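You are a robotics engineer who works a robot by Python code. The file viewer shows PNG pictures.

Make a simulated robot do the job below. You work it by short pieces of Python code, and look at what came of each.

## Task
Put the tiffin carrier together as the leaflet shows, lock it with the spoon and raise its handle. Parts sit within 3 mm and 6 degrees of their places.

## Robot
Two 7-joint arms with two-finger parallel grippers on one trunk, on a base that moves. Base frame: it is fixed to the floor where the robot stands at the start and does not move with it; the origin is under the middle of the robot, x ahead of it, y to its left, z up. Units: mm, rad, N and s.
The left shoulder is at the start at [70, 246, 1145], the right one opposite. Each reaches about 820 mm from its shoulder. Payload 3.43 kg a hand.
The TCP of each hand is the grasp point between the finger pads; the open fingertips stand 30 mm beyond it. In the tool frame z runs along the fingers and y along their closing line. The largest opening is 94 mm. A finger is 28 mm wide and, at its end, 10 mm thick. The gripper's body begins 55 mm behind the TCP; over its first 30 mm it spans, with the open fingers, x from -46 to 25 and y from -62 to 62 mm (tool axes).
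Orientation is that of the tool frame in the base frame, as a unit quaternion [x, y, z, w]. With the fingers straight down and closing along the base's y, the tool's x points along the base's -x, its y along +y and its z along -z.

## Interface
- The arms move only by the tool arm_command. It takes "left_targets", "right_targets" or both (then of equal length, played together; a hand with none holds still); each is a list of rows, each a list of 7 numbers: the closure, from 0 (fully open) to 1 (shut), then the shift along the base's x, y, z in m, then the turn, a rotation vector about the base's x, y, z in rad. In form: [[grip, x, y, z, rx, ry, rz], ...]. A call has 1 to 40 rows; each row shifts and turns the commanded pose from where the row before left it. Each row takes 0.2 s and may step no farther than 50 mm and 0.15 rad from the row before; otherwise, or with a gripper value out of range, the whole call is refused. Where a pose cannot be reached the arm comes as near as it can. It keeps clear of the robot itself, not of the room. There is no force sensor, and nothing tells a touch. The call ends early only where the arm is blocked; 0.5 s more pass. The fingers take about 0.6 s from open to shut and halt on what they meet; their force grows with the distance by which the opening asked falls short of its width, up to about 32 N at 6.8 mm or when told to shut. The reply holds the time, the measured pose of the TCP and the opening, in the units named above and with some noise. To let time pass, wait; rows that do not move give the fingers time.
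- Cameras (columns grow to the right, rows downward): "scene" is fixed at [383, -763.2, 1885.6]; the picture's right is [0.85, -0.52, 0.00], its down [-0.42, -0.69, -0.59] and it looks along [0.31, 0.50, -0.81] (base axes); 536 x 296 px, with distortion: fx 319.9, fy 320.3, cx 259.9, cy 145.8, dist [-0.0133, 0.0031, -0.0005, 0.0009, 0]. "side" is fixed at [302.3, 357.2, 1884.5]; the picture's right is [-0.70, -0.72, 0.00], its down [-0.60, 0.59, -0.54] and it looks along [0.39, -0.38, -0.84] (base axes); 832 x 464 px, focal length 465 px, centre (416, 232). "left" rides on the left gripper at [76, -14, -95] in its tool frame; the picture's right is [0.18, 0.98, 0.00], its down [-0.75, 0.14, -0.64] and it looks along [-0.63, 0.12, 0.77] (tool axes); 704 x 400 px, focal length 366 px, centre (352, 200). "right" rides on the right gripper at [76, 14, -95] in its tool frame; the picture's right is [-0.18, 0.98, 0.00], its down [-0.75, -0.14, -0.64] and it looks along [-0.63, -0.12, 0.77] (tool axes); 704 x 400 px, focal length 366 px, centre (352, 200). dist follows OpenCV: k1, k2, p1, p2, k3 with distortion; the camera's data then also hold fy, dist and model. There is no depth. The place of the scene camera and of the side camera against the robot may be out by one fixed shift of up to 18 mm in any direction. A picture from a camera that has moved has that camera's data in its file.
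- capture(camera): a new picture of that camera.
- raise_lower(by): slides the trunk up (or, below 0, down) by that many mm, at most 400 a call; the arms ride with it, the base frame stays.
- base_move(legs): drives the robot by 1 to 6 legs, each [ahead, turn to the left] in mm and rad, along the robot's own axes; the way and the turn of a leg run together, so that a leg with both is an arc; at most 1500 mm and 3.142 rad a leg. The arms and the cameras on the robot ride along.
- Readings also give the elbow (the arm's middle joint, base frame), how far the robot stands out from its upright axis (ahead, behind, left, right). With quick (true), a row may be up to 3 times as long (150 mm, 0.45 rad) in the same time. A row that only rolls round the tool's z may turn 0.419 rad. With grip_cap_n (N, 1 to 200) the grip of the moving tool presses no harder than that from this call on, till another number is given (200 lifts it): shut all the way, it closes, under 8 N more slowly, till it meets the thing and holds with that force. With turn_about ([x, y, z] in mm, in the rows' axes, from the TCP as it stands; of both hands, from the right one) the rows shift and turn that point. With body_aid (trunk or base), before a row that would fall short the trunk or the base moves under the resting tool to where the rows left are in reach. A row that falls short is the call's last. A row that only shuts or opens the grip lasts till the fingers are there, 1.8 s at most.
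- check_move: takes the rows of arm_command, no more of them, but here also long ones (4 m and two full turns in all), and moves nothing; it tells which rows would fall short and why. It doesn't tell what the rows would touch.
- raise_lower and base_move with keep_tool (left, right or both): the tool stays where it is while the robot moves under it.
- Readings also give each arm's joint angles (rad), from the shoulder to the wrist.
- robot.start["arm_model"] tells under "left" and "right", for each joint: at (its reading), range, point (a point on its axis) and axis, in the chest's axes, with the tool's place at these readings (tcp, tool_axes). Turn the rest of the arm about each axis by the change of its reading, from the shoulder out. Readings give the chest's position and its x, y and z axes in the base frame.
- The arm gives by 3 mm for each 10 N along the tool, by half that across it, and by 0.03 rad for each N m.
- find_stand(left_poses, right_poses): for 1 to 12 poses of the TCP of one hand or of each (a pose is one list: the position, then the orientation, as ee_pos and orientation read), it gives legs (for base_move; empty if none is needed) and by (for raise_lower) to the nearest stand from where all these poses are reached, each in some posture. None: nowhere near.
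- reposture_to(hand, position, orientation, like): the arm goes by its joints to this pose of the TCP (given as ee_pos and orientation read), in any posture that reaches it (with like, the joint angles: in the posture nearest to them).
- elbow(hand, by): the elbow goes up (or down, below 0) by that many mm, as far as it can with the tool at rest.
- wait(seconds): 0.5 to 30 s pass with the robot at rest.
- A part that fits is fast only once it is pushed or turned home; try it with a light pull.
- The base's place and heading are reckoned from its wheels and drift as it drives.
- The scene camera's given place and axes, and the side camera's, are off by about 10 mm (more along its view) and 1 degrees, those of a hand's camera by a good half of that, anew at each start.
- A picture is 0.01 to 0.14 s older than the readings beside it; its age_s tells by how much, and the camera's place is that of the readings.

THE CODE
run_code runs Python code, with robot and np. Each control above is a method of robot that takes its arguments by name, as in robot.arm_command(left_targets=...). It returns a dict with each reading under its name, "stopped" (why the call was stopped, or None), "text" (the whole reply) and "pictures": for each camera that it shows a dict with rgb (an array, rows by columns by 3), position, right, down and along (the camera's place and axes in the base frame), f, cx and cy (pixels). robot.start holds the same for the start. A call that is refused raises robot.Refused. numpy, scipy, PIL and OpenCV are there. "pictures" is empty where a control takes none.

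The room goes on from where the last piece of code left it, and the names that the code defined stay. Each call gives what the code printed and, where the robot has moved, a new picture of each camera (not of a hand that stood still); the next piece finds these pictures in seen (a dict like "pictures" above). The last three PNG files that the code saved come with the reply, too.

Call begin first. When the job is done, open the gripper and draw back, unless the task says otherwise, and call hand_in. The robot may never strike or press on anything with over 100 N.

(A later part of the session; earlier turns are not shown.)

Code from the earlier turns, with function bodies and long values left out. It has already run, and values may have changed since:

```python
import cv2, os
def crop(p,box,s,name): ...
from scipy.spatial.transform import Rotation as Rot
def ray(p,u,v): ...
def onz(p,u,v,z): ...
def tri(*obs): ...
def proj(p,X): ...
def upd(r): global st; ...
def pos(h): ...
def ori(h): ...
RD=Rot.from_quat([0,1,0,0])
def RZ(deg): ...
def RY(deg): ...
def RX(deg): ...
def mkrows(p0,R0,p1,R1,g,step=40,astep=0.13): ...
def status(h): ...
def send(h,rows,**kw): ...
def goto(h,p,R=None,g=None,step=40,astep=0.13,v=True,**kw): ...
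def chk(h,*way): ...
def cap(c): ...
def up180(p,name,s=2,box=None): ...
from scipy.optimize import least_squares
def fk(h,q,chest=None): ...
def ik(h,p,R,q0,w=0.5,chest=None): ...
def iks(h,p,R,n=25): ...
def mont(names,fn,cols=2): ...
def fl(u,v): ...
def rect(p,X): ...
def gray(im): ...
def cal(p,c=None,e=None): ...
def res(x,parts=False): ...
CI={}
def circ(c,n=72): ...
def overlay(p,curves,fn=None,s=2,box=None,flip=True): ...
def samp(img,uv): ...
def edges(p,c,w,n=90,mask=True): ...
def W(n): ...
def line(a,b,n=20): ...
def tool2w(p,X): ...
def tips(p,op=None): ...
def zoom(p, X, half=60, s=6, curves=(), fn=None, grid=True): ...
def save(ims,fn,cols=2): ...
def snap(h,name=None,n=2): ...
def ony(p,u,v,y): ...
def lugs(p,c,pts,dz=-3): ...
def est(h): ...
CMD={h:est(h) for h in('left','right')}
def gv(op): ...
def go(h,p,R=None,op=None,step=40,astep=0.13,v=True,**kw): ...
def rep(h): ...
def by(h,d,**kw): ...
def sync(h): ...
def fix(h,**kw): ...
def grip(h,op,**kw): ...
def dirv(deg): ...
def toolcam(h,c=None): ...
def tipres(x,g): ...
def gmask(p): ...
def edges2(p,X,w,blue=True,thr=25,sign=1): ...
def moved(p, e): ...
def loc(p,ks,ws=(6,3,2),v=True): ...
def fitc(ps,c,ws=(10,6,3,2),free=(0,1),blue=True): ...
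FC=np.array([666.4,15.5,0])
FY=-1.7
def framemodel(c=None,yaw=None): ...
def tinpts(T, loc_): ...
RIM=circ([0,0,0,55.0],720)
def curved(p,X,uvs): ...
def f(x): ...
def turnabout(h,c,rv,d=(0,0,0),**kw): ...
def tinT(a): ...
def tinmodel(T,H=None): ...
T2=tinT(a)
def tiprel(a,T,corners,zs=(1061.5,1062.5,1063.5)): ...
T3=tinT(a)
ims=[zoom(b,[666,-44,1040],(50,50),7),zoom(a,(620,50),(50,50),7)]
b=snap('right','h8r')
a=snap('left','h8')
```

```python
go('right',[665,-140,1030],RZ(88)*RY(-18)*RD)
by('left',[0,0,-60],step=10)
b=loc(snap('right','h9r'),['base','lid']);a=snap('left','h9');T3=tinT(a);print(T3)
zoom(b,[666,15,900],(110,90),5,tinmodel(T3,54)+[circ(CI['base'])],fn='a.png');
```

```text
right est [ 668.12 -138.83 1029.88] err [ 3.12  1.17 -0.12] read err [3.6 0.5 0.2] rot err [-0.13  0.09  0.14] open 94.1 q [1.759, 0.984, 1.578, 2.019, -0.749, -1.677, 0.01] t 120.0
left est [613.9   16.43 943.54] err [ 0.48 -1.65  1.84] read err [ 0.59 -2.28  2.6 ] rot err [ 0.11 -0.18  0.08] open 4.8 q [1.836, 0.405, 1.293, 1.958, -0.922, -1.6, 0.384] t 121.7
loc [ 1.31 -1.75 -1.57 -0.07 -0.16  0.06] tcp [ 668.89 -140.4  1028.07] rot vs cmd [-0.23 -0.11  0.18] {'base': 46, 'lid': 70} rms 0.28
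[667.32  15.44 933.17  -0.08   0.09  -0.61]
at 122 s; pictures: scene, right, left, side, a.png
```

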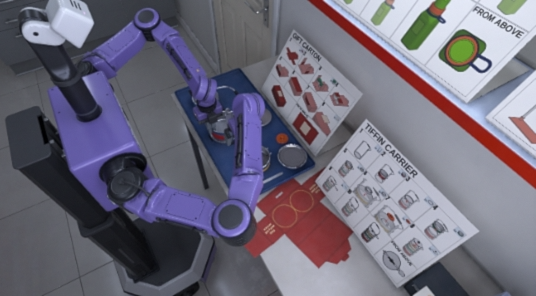

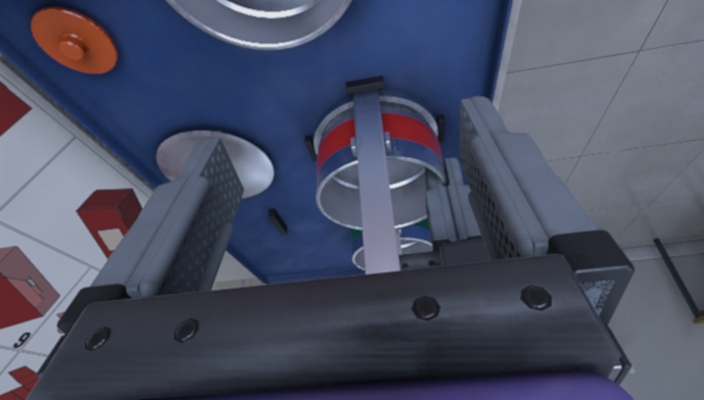

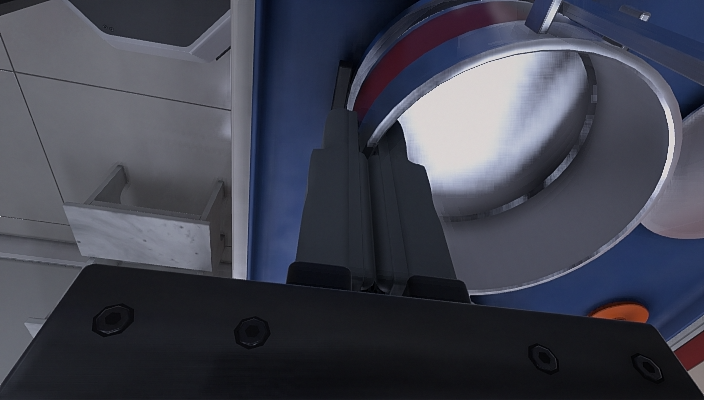

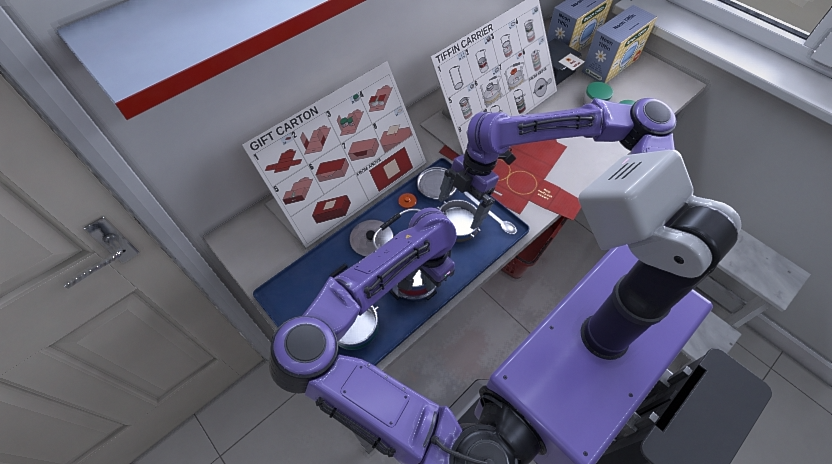

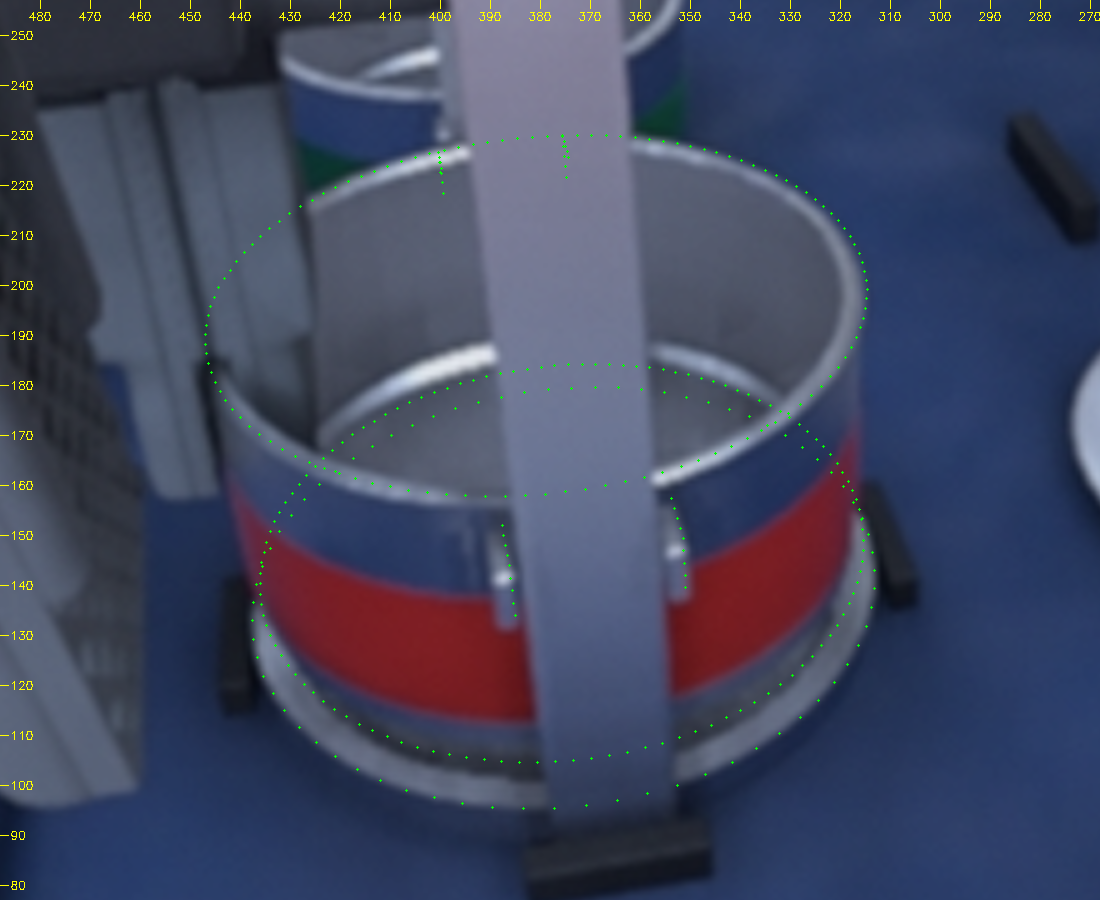

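```python
def track(p0,p1,uv,hw=10,sr=22):
    g0=cv2.cvtColor(p0['rgb'],cv2.COLOR_RGB2GRAY).astype(np.float32)+p0['rgb'][...,0];g1=cv2.cvtColor(p1['rgb'],cv2.COLOR_RGB2GRAY).astype(np.float32)+p1['rgb'][...,0]
    x,y=int(uv[0]),int(uv[1]);T_=g0[y-hw:y+hw+1,x-hw:x+hw+1];x0,y0=max(0,x-hw-sr),max(0,y-hw-sr)
    c=cv2.matchTemplate(g1[y0:y+hw+sr+1,x0:x+hw+sr+1],T_,cv2.TM_CCOEFF_NORMED);j,i=np.unravel_index(np.argmax(c),c.shape)
    if not(0<j<c.shape[0]-1 and 0<i<c.shape[1]-1): return np.array([np.nan]*2)
    dx=.5*(c[j,i-1]-c[j,i+1])/(c[j,i-1]-2*c[j,i]+c[j,i+1]);dy=.5*(c[j-1,i]-c[j+1,i])/(c[j-1,i]-2*c[j,i]+c[j+1,i])
    return np.array([x0+i+hw+dx-x,y0+j+hw+dy-y])
def lower(h,obs,uvs,steps,hw=8,stop=0.45,arm=2):
    p0=snap(obs);last=np.zeros(len(uvs));tot=0;rate=None
    for k,d in enumerate(steps):
        by(h,[0,0,-d],step=4,v=False);p1=snap(obs);tot+=d
        m=np.array([track(p0,p1,uv,hw) for uv in uvs]);r=(last-m[:,1])/d;last=m[:,1]
        print(tot,'cmd z',round(CMD[h][0][2],1),'read z',pos(h)[2],m.round(1).tolist(),'rate',r)
        if rate is None: rate=r
        if k>=arm and np.nanmean(r/rate)<stop: print('contact');break
    return p1
b=lower('left','right',[(350,146),(450,162)],[4,2,2,2,2,2,2])
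a=snap('left','h10');print(tinT(a))
zoom(b,[666,15,900],(110,90),5,fn='a.png');
```

```text
4 cmd z 937.7 read z 941.0 [[-0.7, -4.2], [-1.2, -3.8]] rate [1.05 0.94]
6 cmd z 935.7 read z 938.9 [[0.1, -5.6], [-0.8, -5.2]] rate [0.71 0.73]
8 cmd z 933.7 read z 935.8 [[-0.0, -8.6], [-1.2, -7.5]] rate [1.46 1.12]
10 cmd z 931.7 read z 935.3 [[-0.3, -10.2], [-2.0, -9.1]] rate [0.8  0.83]
12 cmd z 929.7 read z 933.6 [[-1.0, -11.1], [-2.6, -11.2]] rate [0.46 1.03]
14 cmd z 927.7 read z 933.0 [[-0.9, -10.9], [-2.8, -11.3]] rate [-0.1   0.06]
contact
[665.49  15.62 922.05  -0.72  -0.45  -0.55]
at 125 s; pictures: scene, left, side, a.png
```

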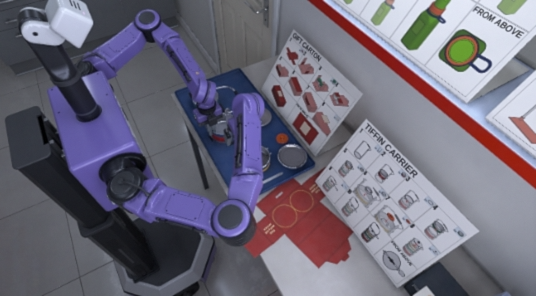

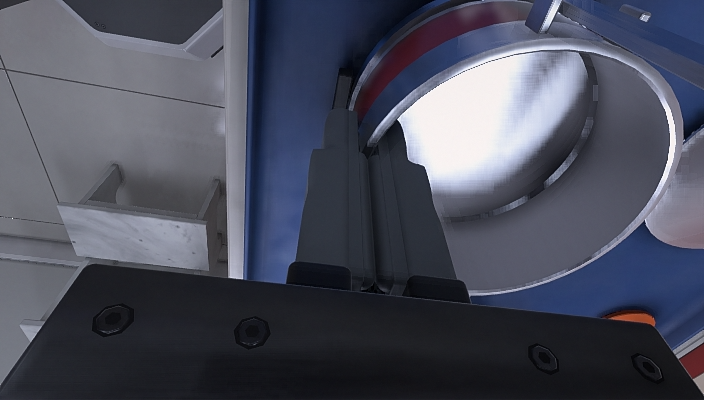

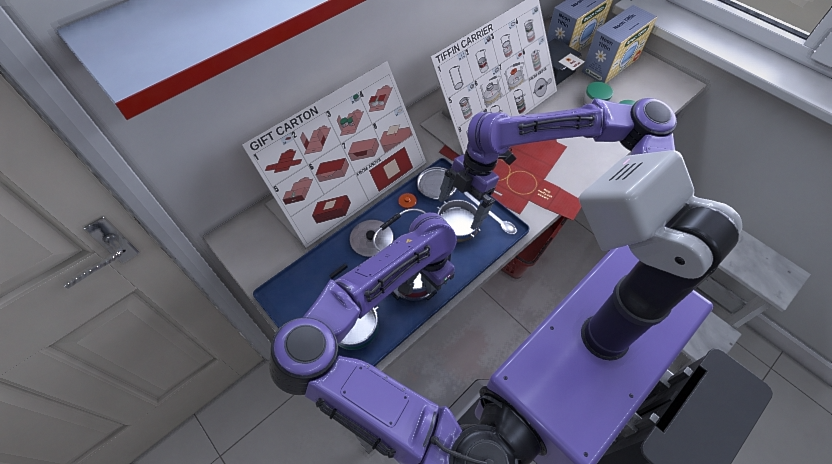

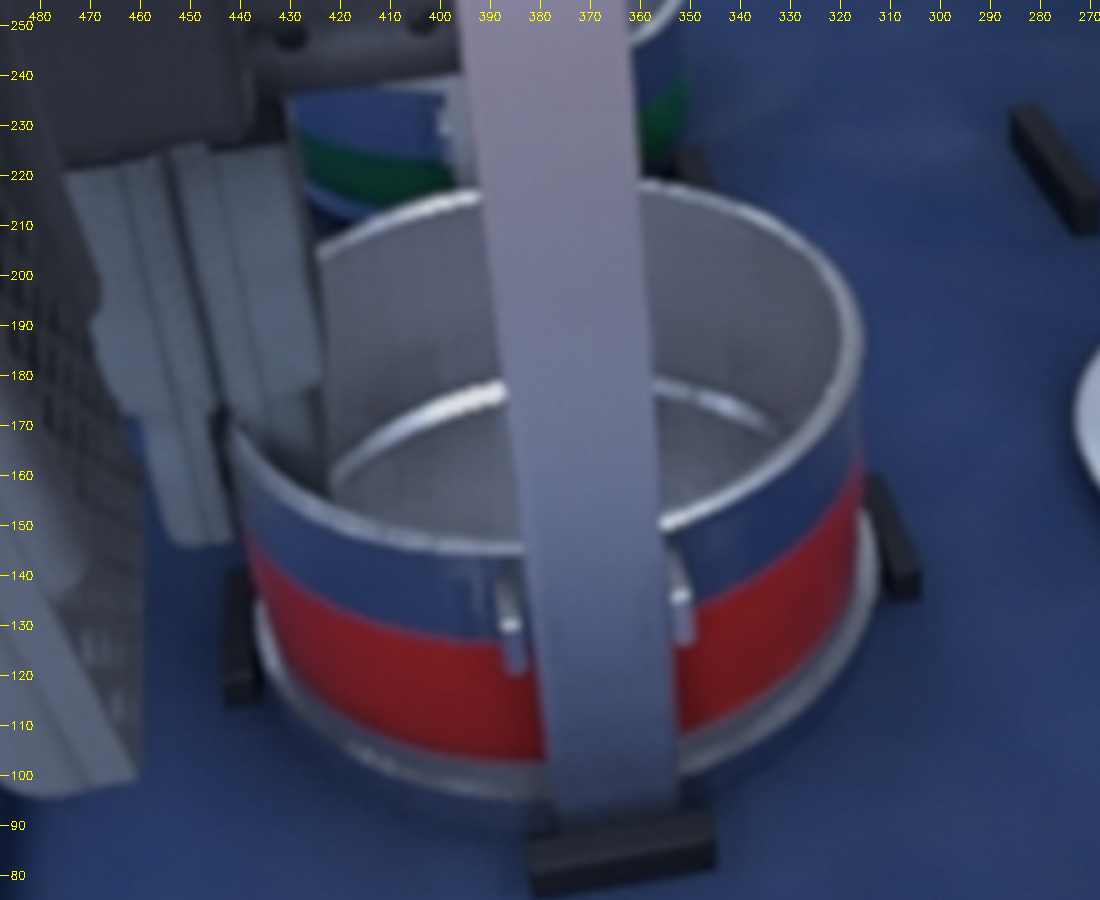

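```python
by('left',[0,0,1.5],v=False)
grip('left',18)
by('left',[0,0,60],step=15,v=False)
b=loc(snap('right','k1r'),['base','lid'])
c=fitc([b],[666.5,15.5,921.5,55.1],ws=(3,2),free=(0,1,2),blue=False)
zoom(b,[666,15,900],(110,90),5,[circ(c)],fn='a.png')
by('left',[0,0,130],step=30)
```

```text
left opening 17.5
loc [ 0.09 -0.36 -1.05 -0.04 -0.03  0.17] tcp [ 669.18 -140.67 1028.54] rot vs cmd [-0.23 -0.02  0.26] {'base': 38, 'lid': 71} rms 0.21
fit [666.2   15.3  921.75  55.1 ] [102] 0.31
left est [ 614.8    14.27 1119.21] err [ 1.38 -3.81  0.01] read err [ 1.39 -4.88  0.3 ] rot err [-0.19 -0.2   0.1 ] open 17.5 q [2.175, 0.407, 1.44, 1.817, -0.387, -1.908, 0.394] t 129.4
at 129 s; pictures: scene, left, side, a.png
```

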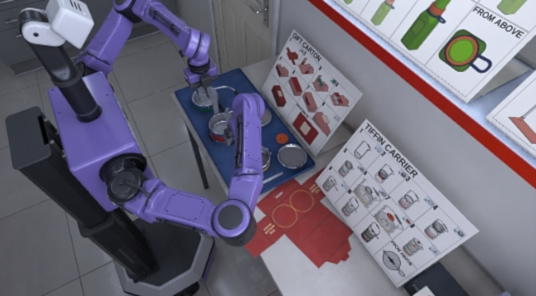

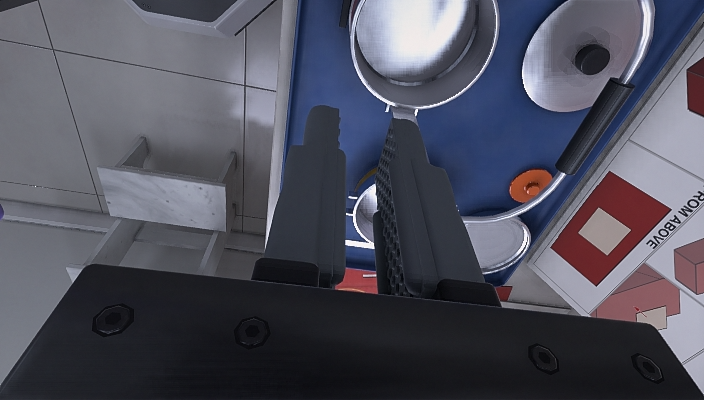

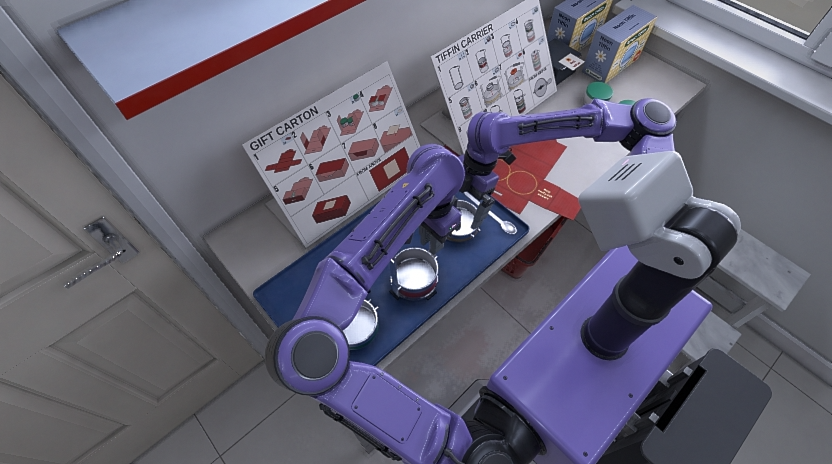

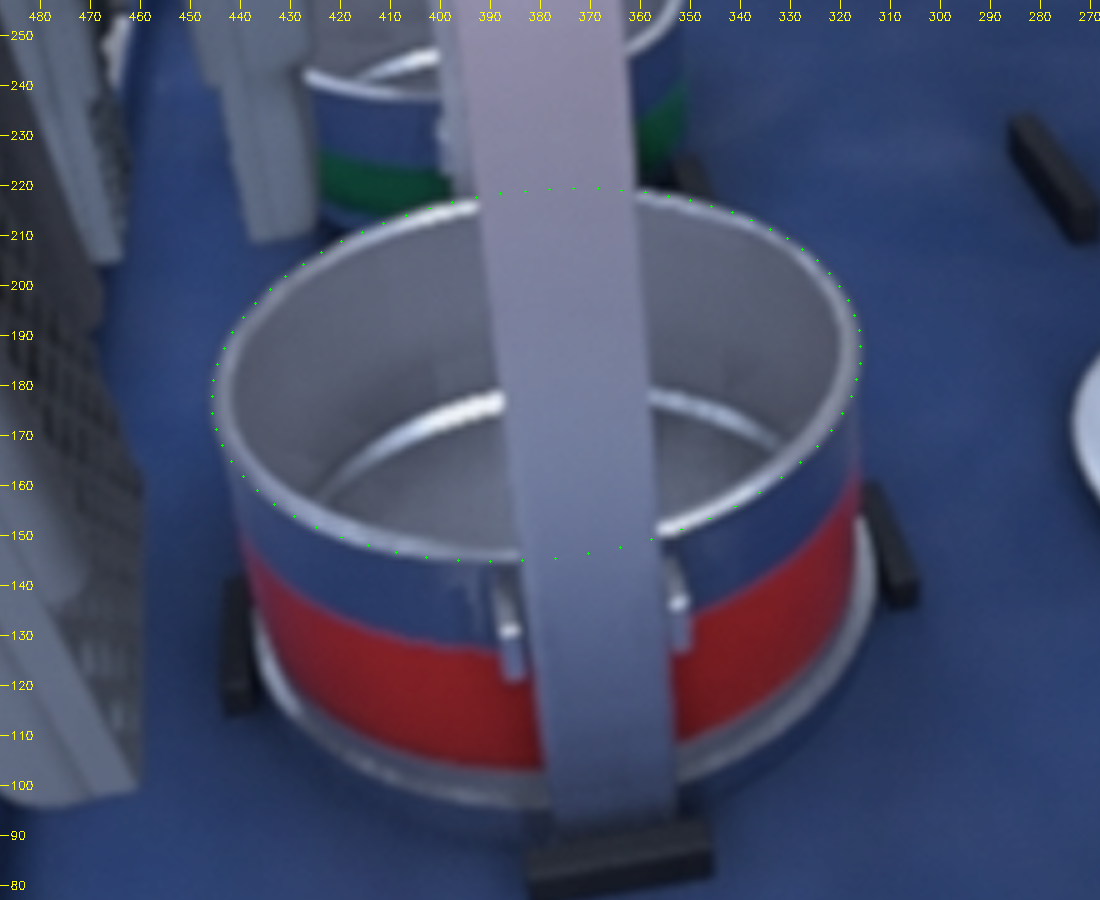

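```python
CI['red']=c.copy()
go('left',[610,150,1130],op=94,v=False);sync('left')
go('left',[665,185,1060],RZ(-92)*RY(-20)*RD)
sync('right')
go('right',[720,-230,1020],RZ(90)*RD,v=False)
go('right',[800,-240,960],RZ(90)*RD)
b=loc(snap('right','p1'),['plate','yellow','cap'])
zoom(b,CI['plate'][:3],(130,100),5,[circ(CI['plate'])],fn='a.png');
```

```text
left est [ 663.74  187.66 1058.58] err [-1.26  2.66 -1.42] read err [-0.5  2.2 -0.4] rot err [ 0.21  0.03 -0.23] open 93.5 q [1.901, 1.11, 1.484, 2.009, -0.6, -1.721, -0.178] t 132.3
right est [ 795.99 -240.16  957.62] err [-4.01 -0.16 -2.38] read err [-2.9  1.  -1.7] rot err [-0.13  0.3  -0.02] open 94.1 q [1.662, 0.777, 1.457, 1.463, -0.909, -1.859, -0.297] t 134.8
loc [ 0.77  0.38  0.95  0.05 -0.1  -0.1 ] tcp [ 796.28 -240.28  958.27] rot vs cmd [-0.1   0.22 -0.14] {'plate': 102, 'yellow': 54, 'cap': 120} rms 0.54
at 135 s; pictures: scene, right, left, side, a.png
```

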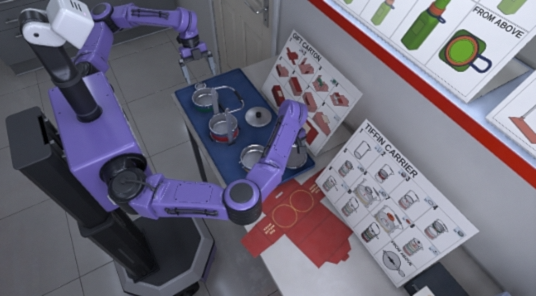

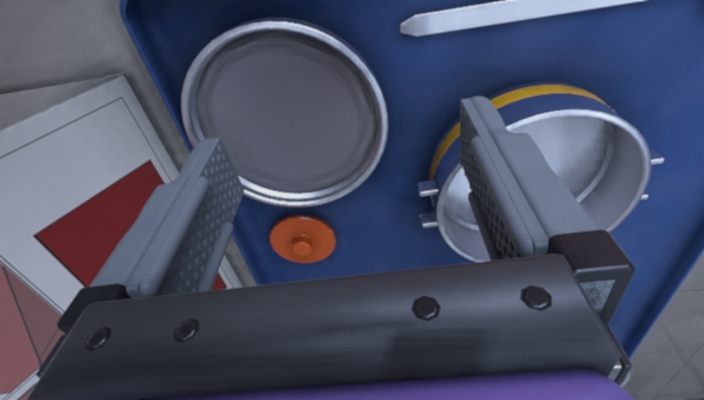

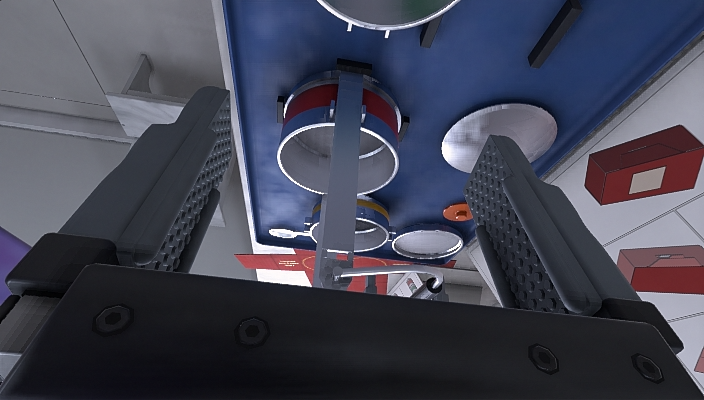

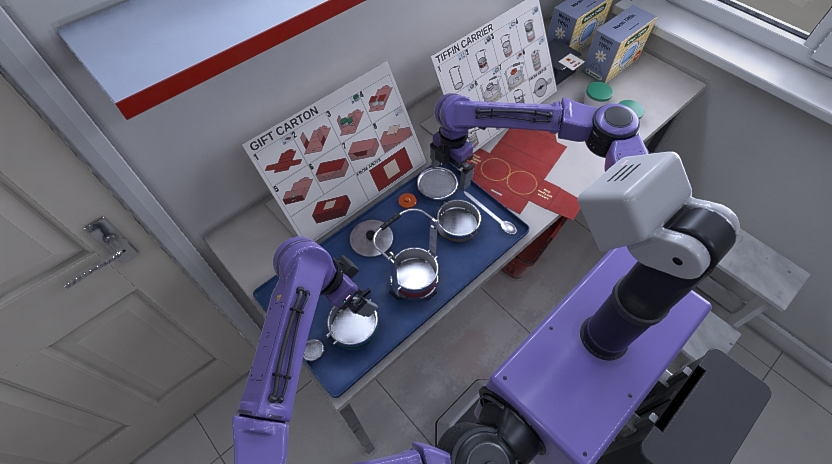

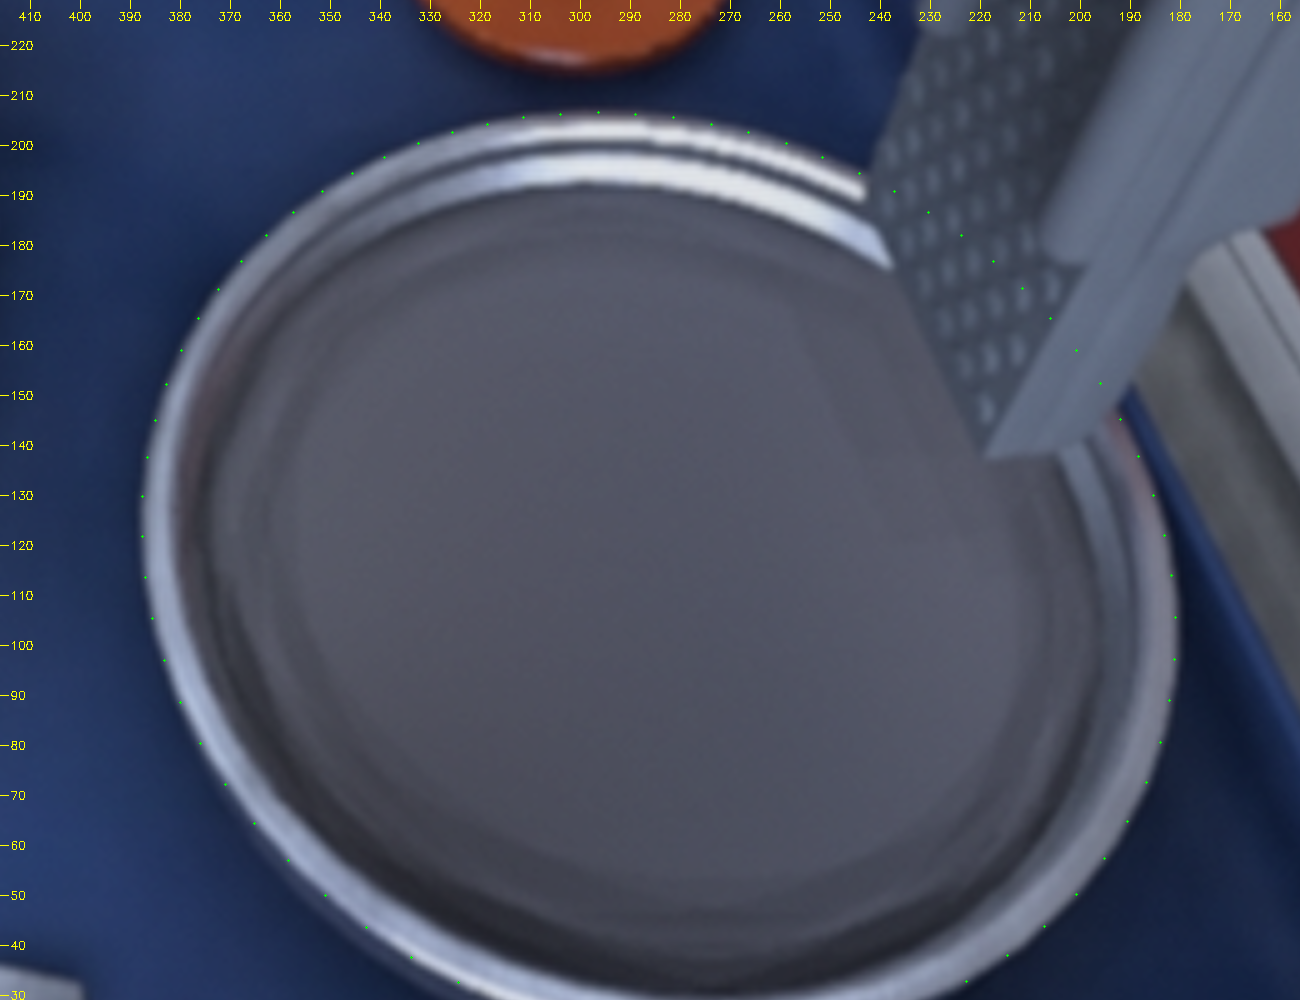

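```python
c=CI['plate']
for nm,uv in {'ledge inner':[(298,192.5),(330,187),(350,176),(250,181.5),(238,175),(203,137),(196.5,118),(195,100),(374,130)],'ledge outer':[(295,198.5),(330,192),(350,182),(250,188),(241,183),(198,138),(191,118),(189,100)],
  'rim inner':[(295,200.8),(330,195),(382,125),(187.5,105),(350,58),(210,53),(250,190.5)]}.items():
    s=least_squares(lambda x:curved(b,circ([c[0],c[1],x[0],x[1]],720),np.array(uv,float)),[875,50]);print(nm,s.x,s.fun)
go('right',[790,-265,930],RZ(80)*RY(-15)*RD)
b2=loc(snap('right','p2'),['plate','yellow','cap'])
zoom(b2,CI['plate'][:3],(130,90),5,[circ(CI['plate'])],fn='a.png');
```

```text
ledge inner [872.65  49.61] [ 1.05  0.41  0.02  0.74  0.25 -1.21 -1.32 -1.25  2.08]
ledge outer [873.21  53.07] [-0.28  0.7   0.5  -0.33 -0.04 -0.17 -0.13 -0.16]
rim inner [877.44  51.97] [ 0.3   0.25 -0.61 -1.06  0.35  0.53  0.43]
right est [ 786.87 -263.68  929.19] err [-3.13  1.32 -0.81] read err [-2.8  1.7  0.8] rot err [-0.    0.11  0.14] open 94.1 q [1.559, 0.97, 1.52, 1.536, -0.904, -1.595, -0.386] t 136.0
loc [-0.18 -1.72  0.5   0.04 -0.1  -0.13] tcp [ 786.55 -265.57  929.  ] rot vs cmd [0.03 0.07 0.03] {'plate': 87, 'yellow': 49, 'cap': 91} rms 0.49
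at 136 s; pictures: scene, right, side, a.png
```

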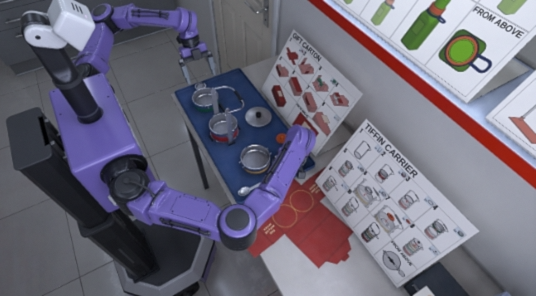

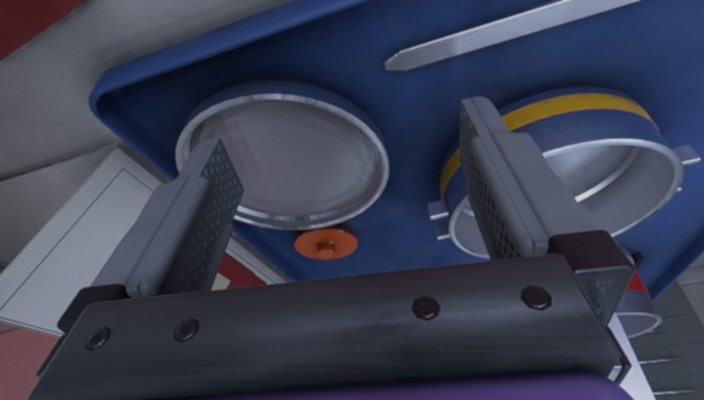

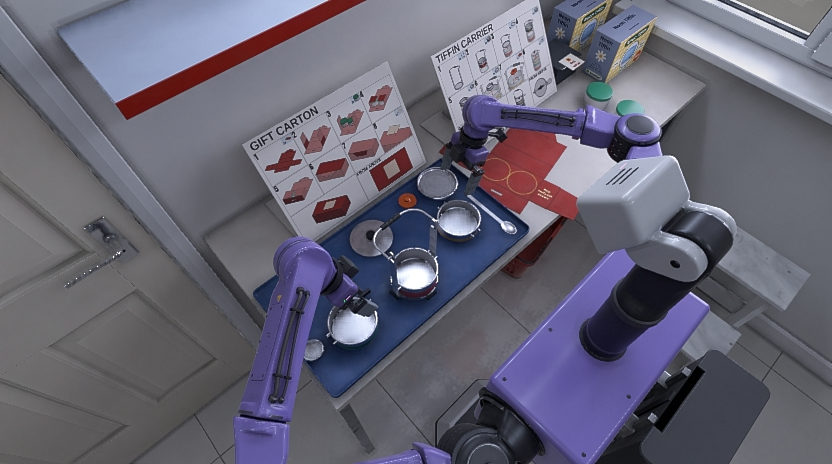

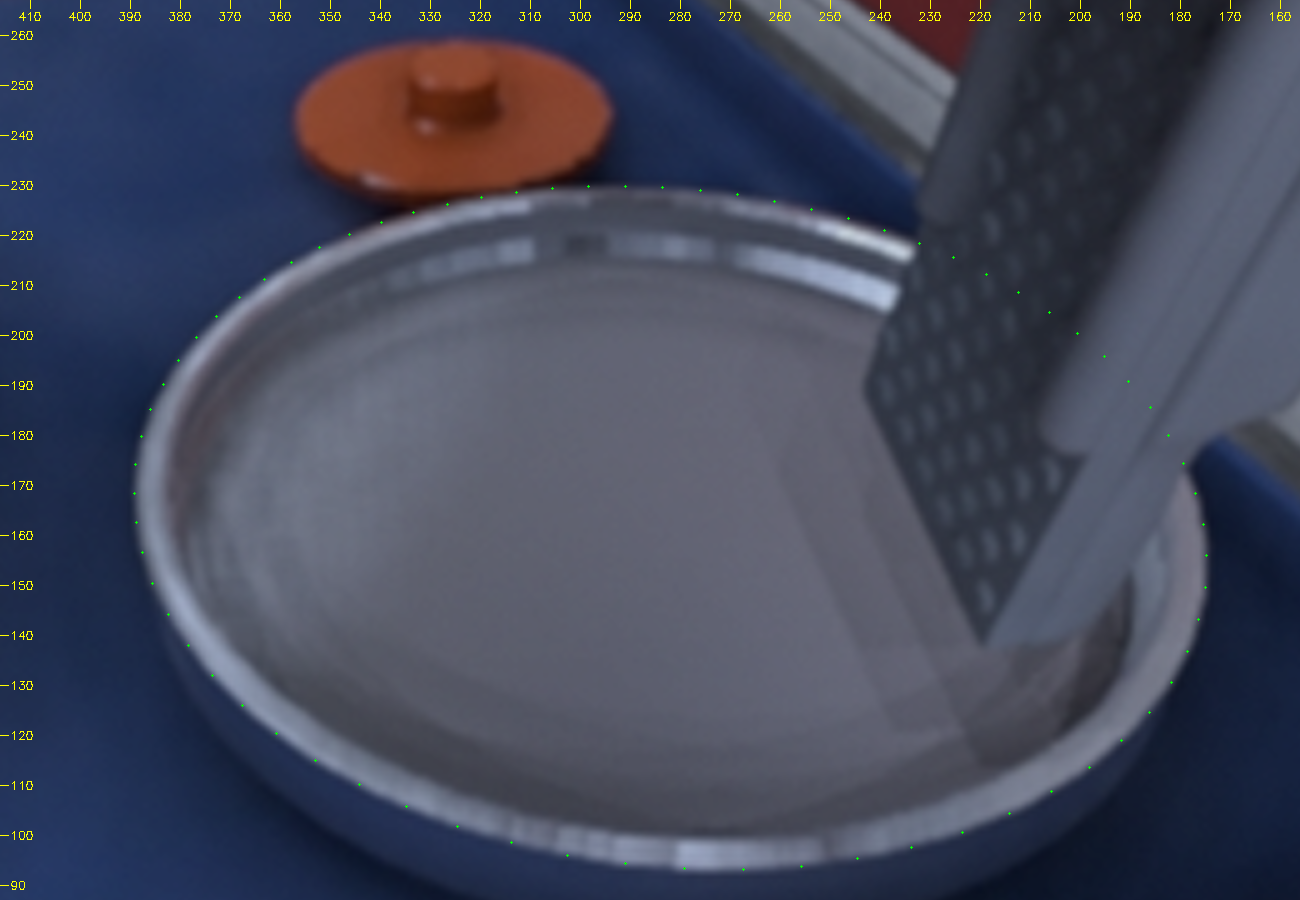

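```python
Rp=RZ(90+FY)*RD
pg=np.r_[CI['plate'][:2],0]-52.8*dirv(FY)
go('right',pg+[0,0,950],Rp,v=False)
go('right',pg+[2.5,0,920],op=16,step=15)
def intool(h,k,name,free=(0,1,2),blue=True,ws=(6,3,2)):
    a=snap(h,name);c=fitc([a],CI[k],ws=ws,free=free,blue=blue);ct=a['R'].inv().apply(c[:3]-a['tcp']);print(k,'in tool',ct,'world offset',c[:3]-a['tcp']);return a,c,ct
a,c,ct=intool('right','plate','p3');intool('right','plate','p3',(0,1))
zoom(a,(270,140),(200,130),3.5,[circ(c,120)]+tips(a),fn='a.png');
```

```text
right est [ 779.24 -225.51  920.19] err [-1.17  0.9   0.19] read err [-2.12  1.51  0.3 ] rot err [0.11 0.08 0.11] open 15.9 q [1.616, 0.798, 1.417, 1.557, -0.998, -1.744, -0.25] t 138.4
fit [ 832.77 -227.37  878.73   55.3 ] [80] 0.43
plate in tool [  0.28 -53.21  41.33] world offset [ 53.12  -1.59 -41.42]
fit [ 832.68 -227.39  878.87   55.3 ] [81] 0.43
plate in tool [  0.3  -53.12  41.19] world offset [ 53.04  -1.62 -41.28]
at 138 s; pictures: scene, right, side, a.png
```

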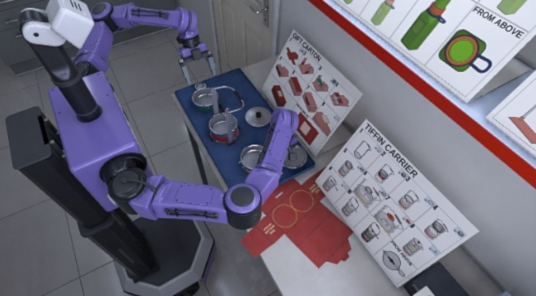

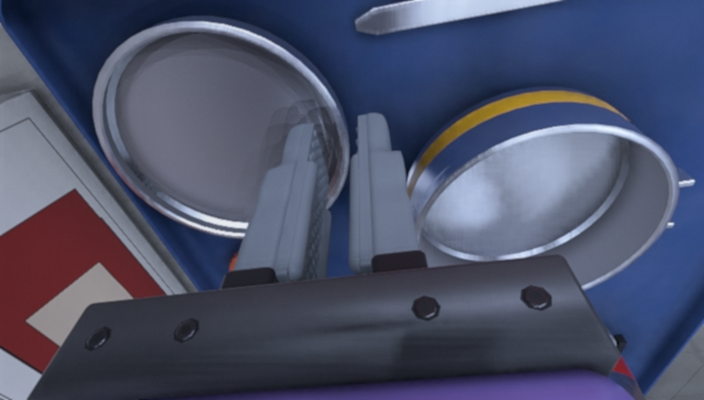

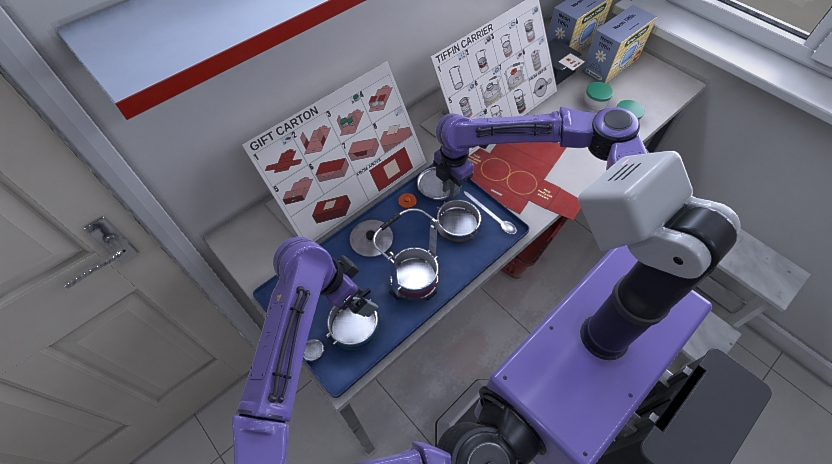

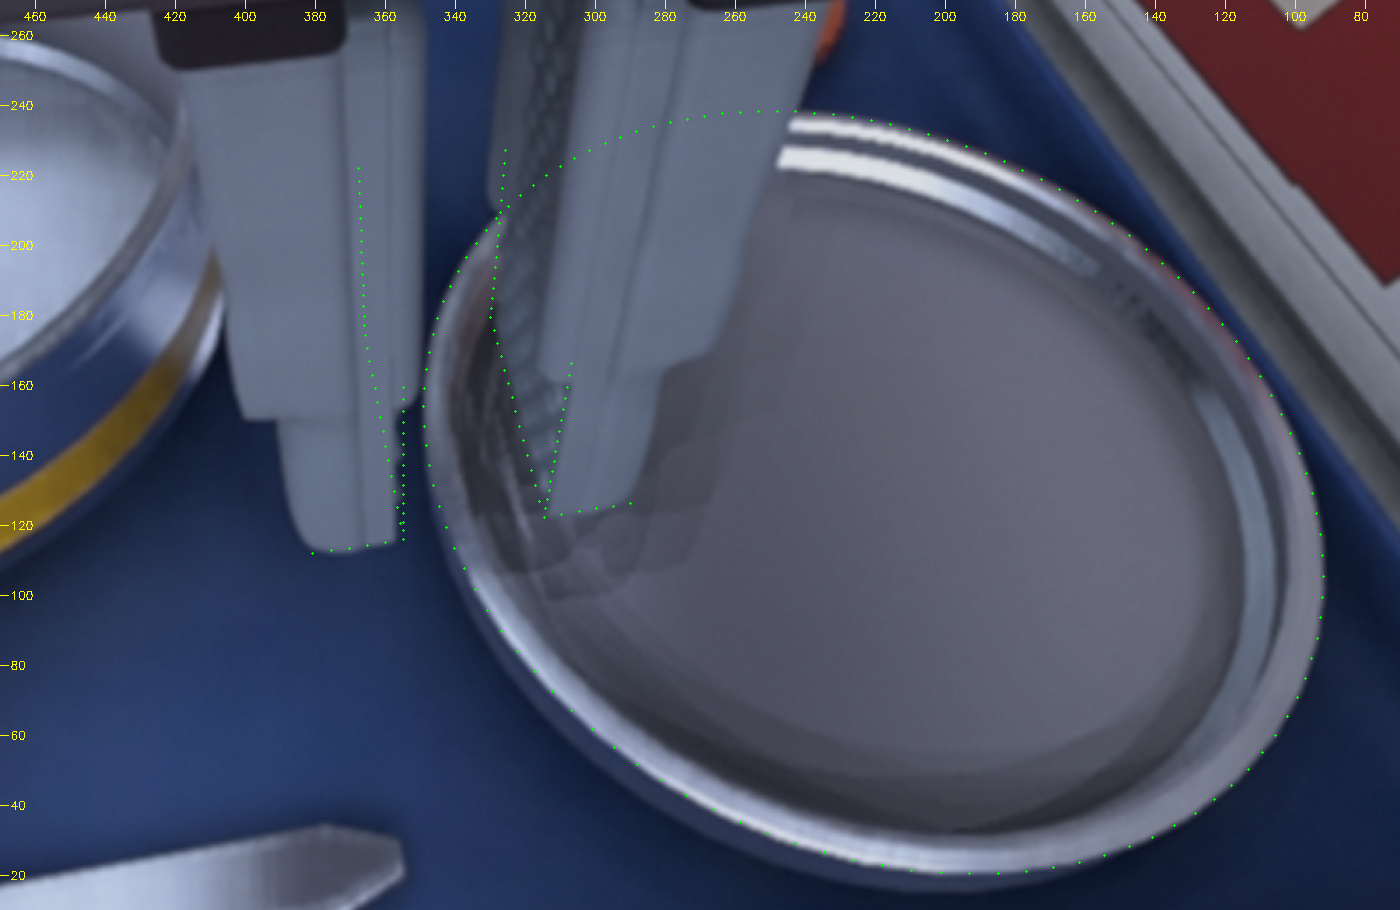

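```python
by('right',[0,0,-16.3],step=8)
a,c,ct=intool('right','plate','p4')
if abs(ct[1]+53)<2.5 and abs(ct[2]-25)<2:
    if abs(ct[2]-25)>0.6:
        by('right',[0,0,25-ct[2]]);a,c,ct=intool('right','plate','p4')
    grip('right',0)
    by('right',[0,0,30],step=10)
    a=snap('right','p5');c0=np.r_[tool2w(a,ct),55.3]
    def fit5(a,T,r=55.3,ws=(8,4,2),blue=True):
        T=np.array(T,float);K=circ([0,0,0,r],120)
        for w in ws:
            o=edges2(a,tinpts(T,K),w,blue)
            s=least_squares(lambda x:((proj(a,tinpts(np.r_[x,T[5]],K)[o[0]])-o[1])*o[2]).sum(1),T[:5],loss='soft_l1',f_scale=.5);T[:5]=s.x
        print('fit5',T,len(o[0]),np.std(s.fun).round(2),'in tool',a['R'].inv().apply(T[:3]-a['tcp']));return T
    TP=fit5(a,np.r_[c0[:3],0,0,0])
    zoom(a,(270,140),(200,130),3.5,[tinpts(TP,RIM[::6])],fn='a.png')
```

```text
right est [ 778.99 -226.19  904.58] err [-1.43  0.22  0.88] read err [-2.12 -0.09  1.8 ] rot err [0.04 0.11 0.11] open 15.9 q [1.592, 0.794, 1.405, 1.548, -1.03, -1.703, -0.269] t 139.5
fit [ 832.14 -227.06  878.9    55.3 ] [77] 0.45
plate in tool [ -0.42 -52.93  25.18] world offset [ 52.86  -1.   -25.29]
right opening 4.3
right est [ 779.63 -225.73  933.32] err [-0.78  0.67 -0.38] read err [-0.72 -0.29 -0.1 ] rot err [0.17 0.14 0.05] open 4.3 q [1.618, 0.801, 1.44, 1.555, -0.981, -1.778, -0.237] t 141.8
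fit5 [ 832.36 -226.56  907.35   -0.31   -0.14    0.  ] 31 0.15 in tool [ -0.18 -52.83  25.74]
at 142 s; pictures: scene, right, side, a.png
```

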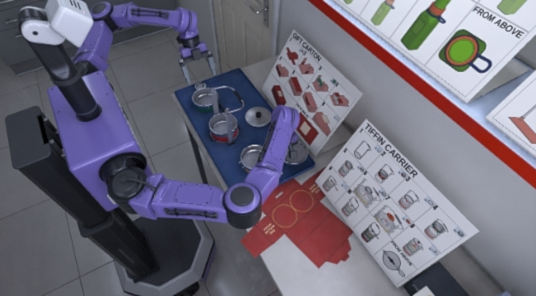

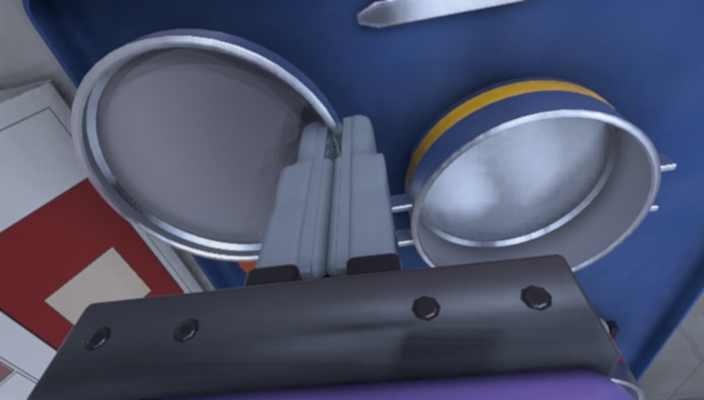

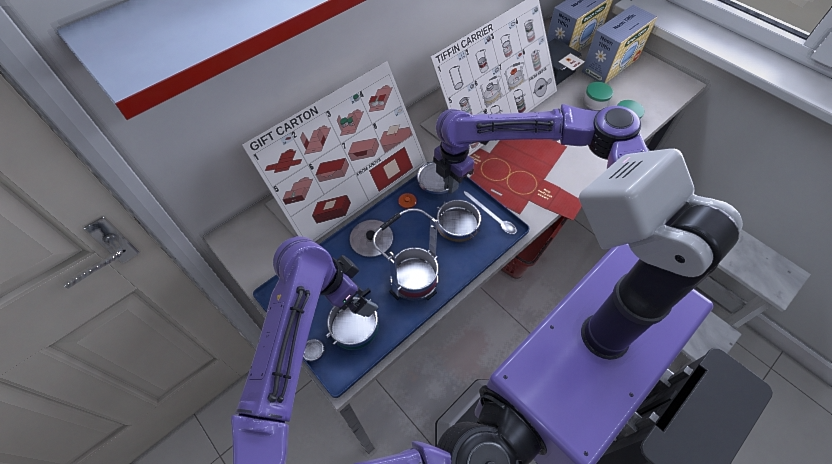

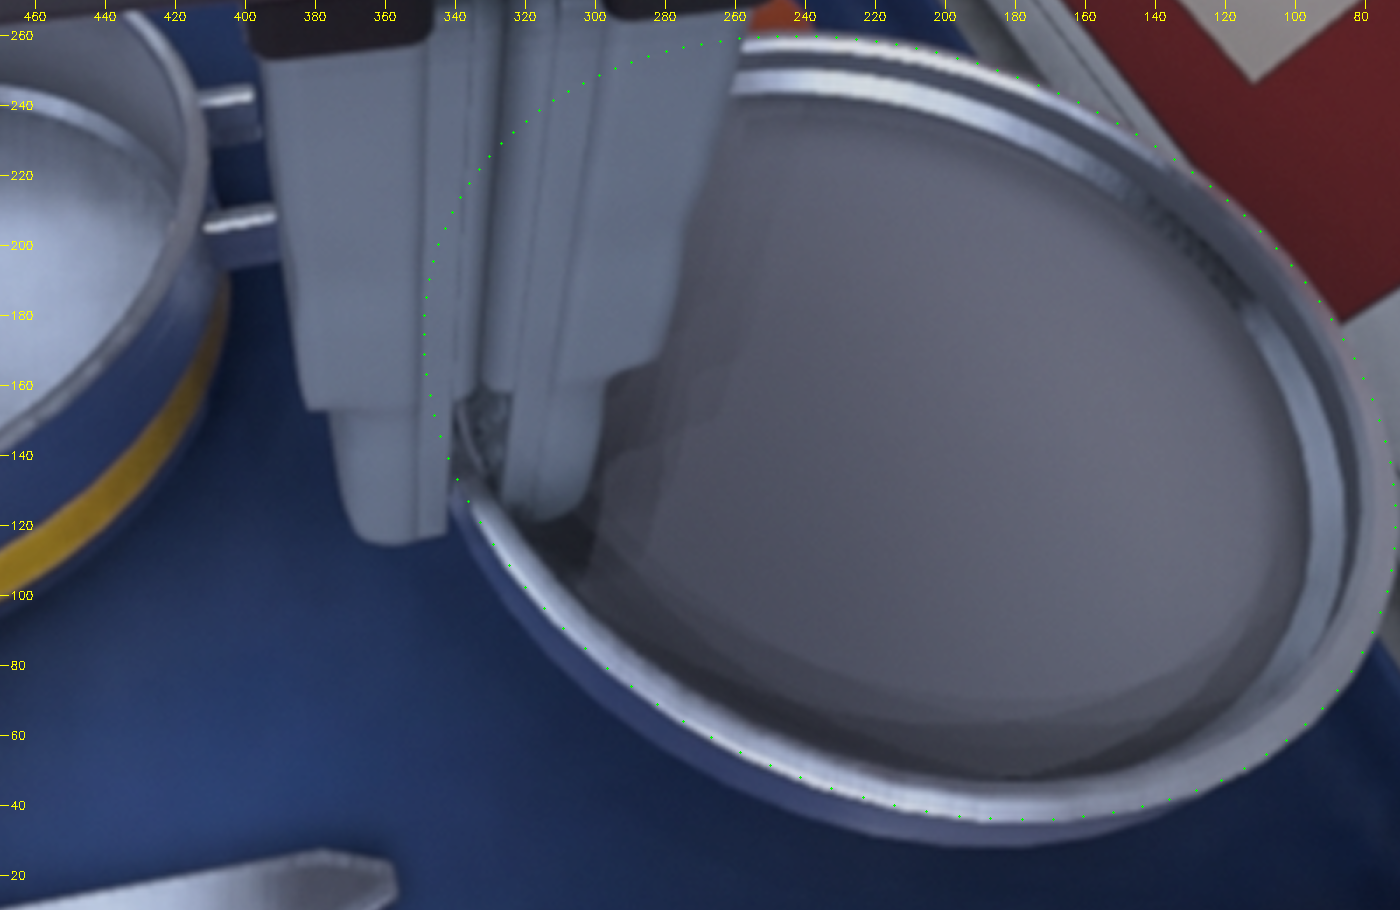

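```python
PL=(a['R'].inv().apply(TP[:3]-a['tcp']),a['R'].inv()*Rot.from_euler('xyz',TP[3:6],degrees=True))
def objT(a,O): return np.r_[tool2w(a,O[0]),(a['R']*O[1]).as_euler('xyz',degrees=True)]
go('right',[740,-215,1030],step=25,v=False)
go('right',[680,-190,1125],step=25,v=False)
go('right',FC-52.8*dirv(FY)+[0,0,1125],step=25)
go('left',[665,150,1110],RZ(-92)*RY(-28)*RD)
upd(robot.wait(seconds=.5))
a=snap('right','p6');b=loc(snap('left','p6l'),['red','lid']);TP=objT(a,PL);print(TP)
save([zoom(a,(220,120),(175,120),4,framemodel()+[tinpts(TP,RIM[::6])]),zoom(b,[666,15,1060],(175,100),4,framemodel()+[tinpts(TP,RIM[::6])])],'a.png',1)
```

```text
right est [ 611.19   17.   1124.24] err [-2.43 -0.07 -0.76] read err [-2.32 -0.37  0.3 ] rot err [0.13 0.15 0.05] open 4.3 q [2.145, 0.325, 1.489, 1.754, -0.394, -1.92, 0.489] t 147.6
left est [ 665.48  154.51 1109.59] err [ 0.48  4.51 -0.41] read err [0.4 3.9 0.3] rot err [-0.02 -0.22  0.13] open 93.5 q [1.918, 1.061, 1.559, 1.962, -0.497, -1.662, -0.178] t 148.5
loc [ 1.2   0.42 -0.79  0.11  0.04 -0.2 ] tcp [ 666.59  154.9  1108.68] rot vs cmd [-0.02 -0.15 -0.13] {'red': 94, 'lid': 93} rms 0.38
[ 663.91   16.21 1097.93   -0.41   -0.16   -0.  ]
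at 149 s; pictures: scene, right, left, side, a.png
```

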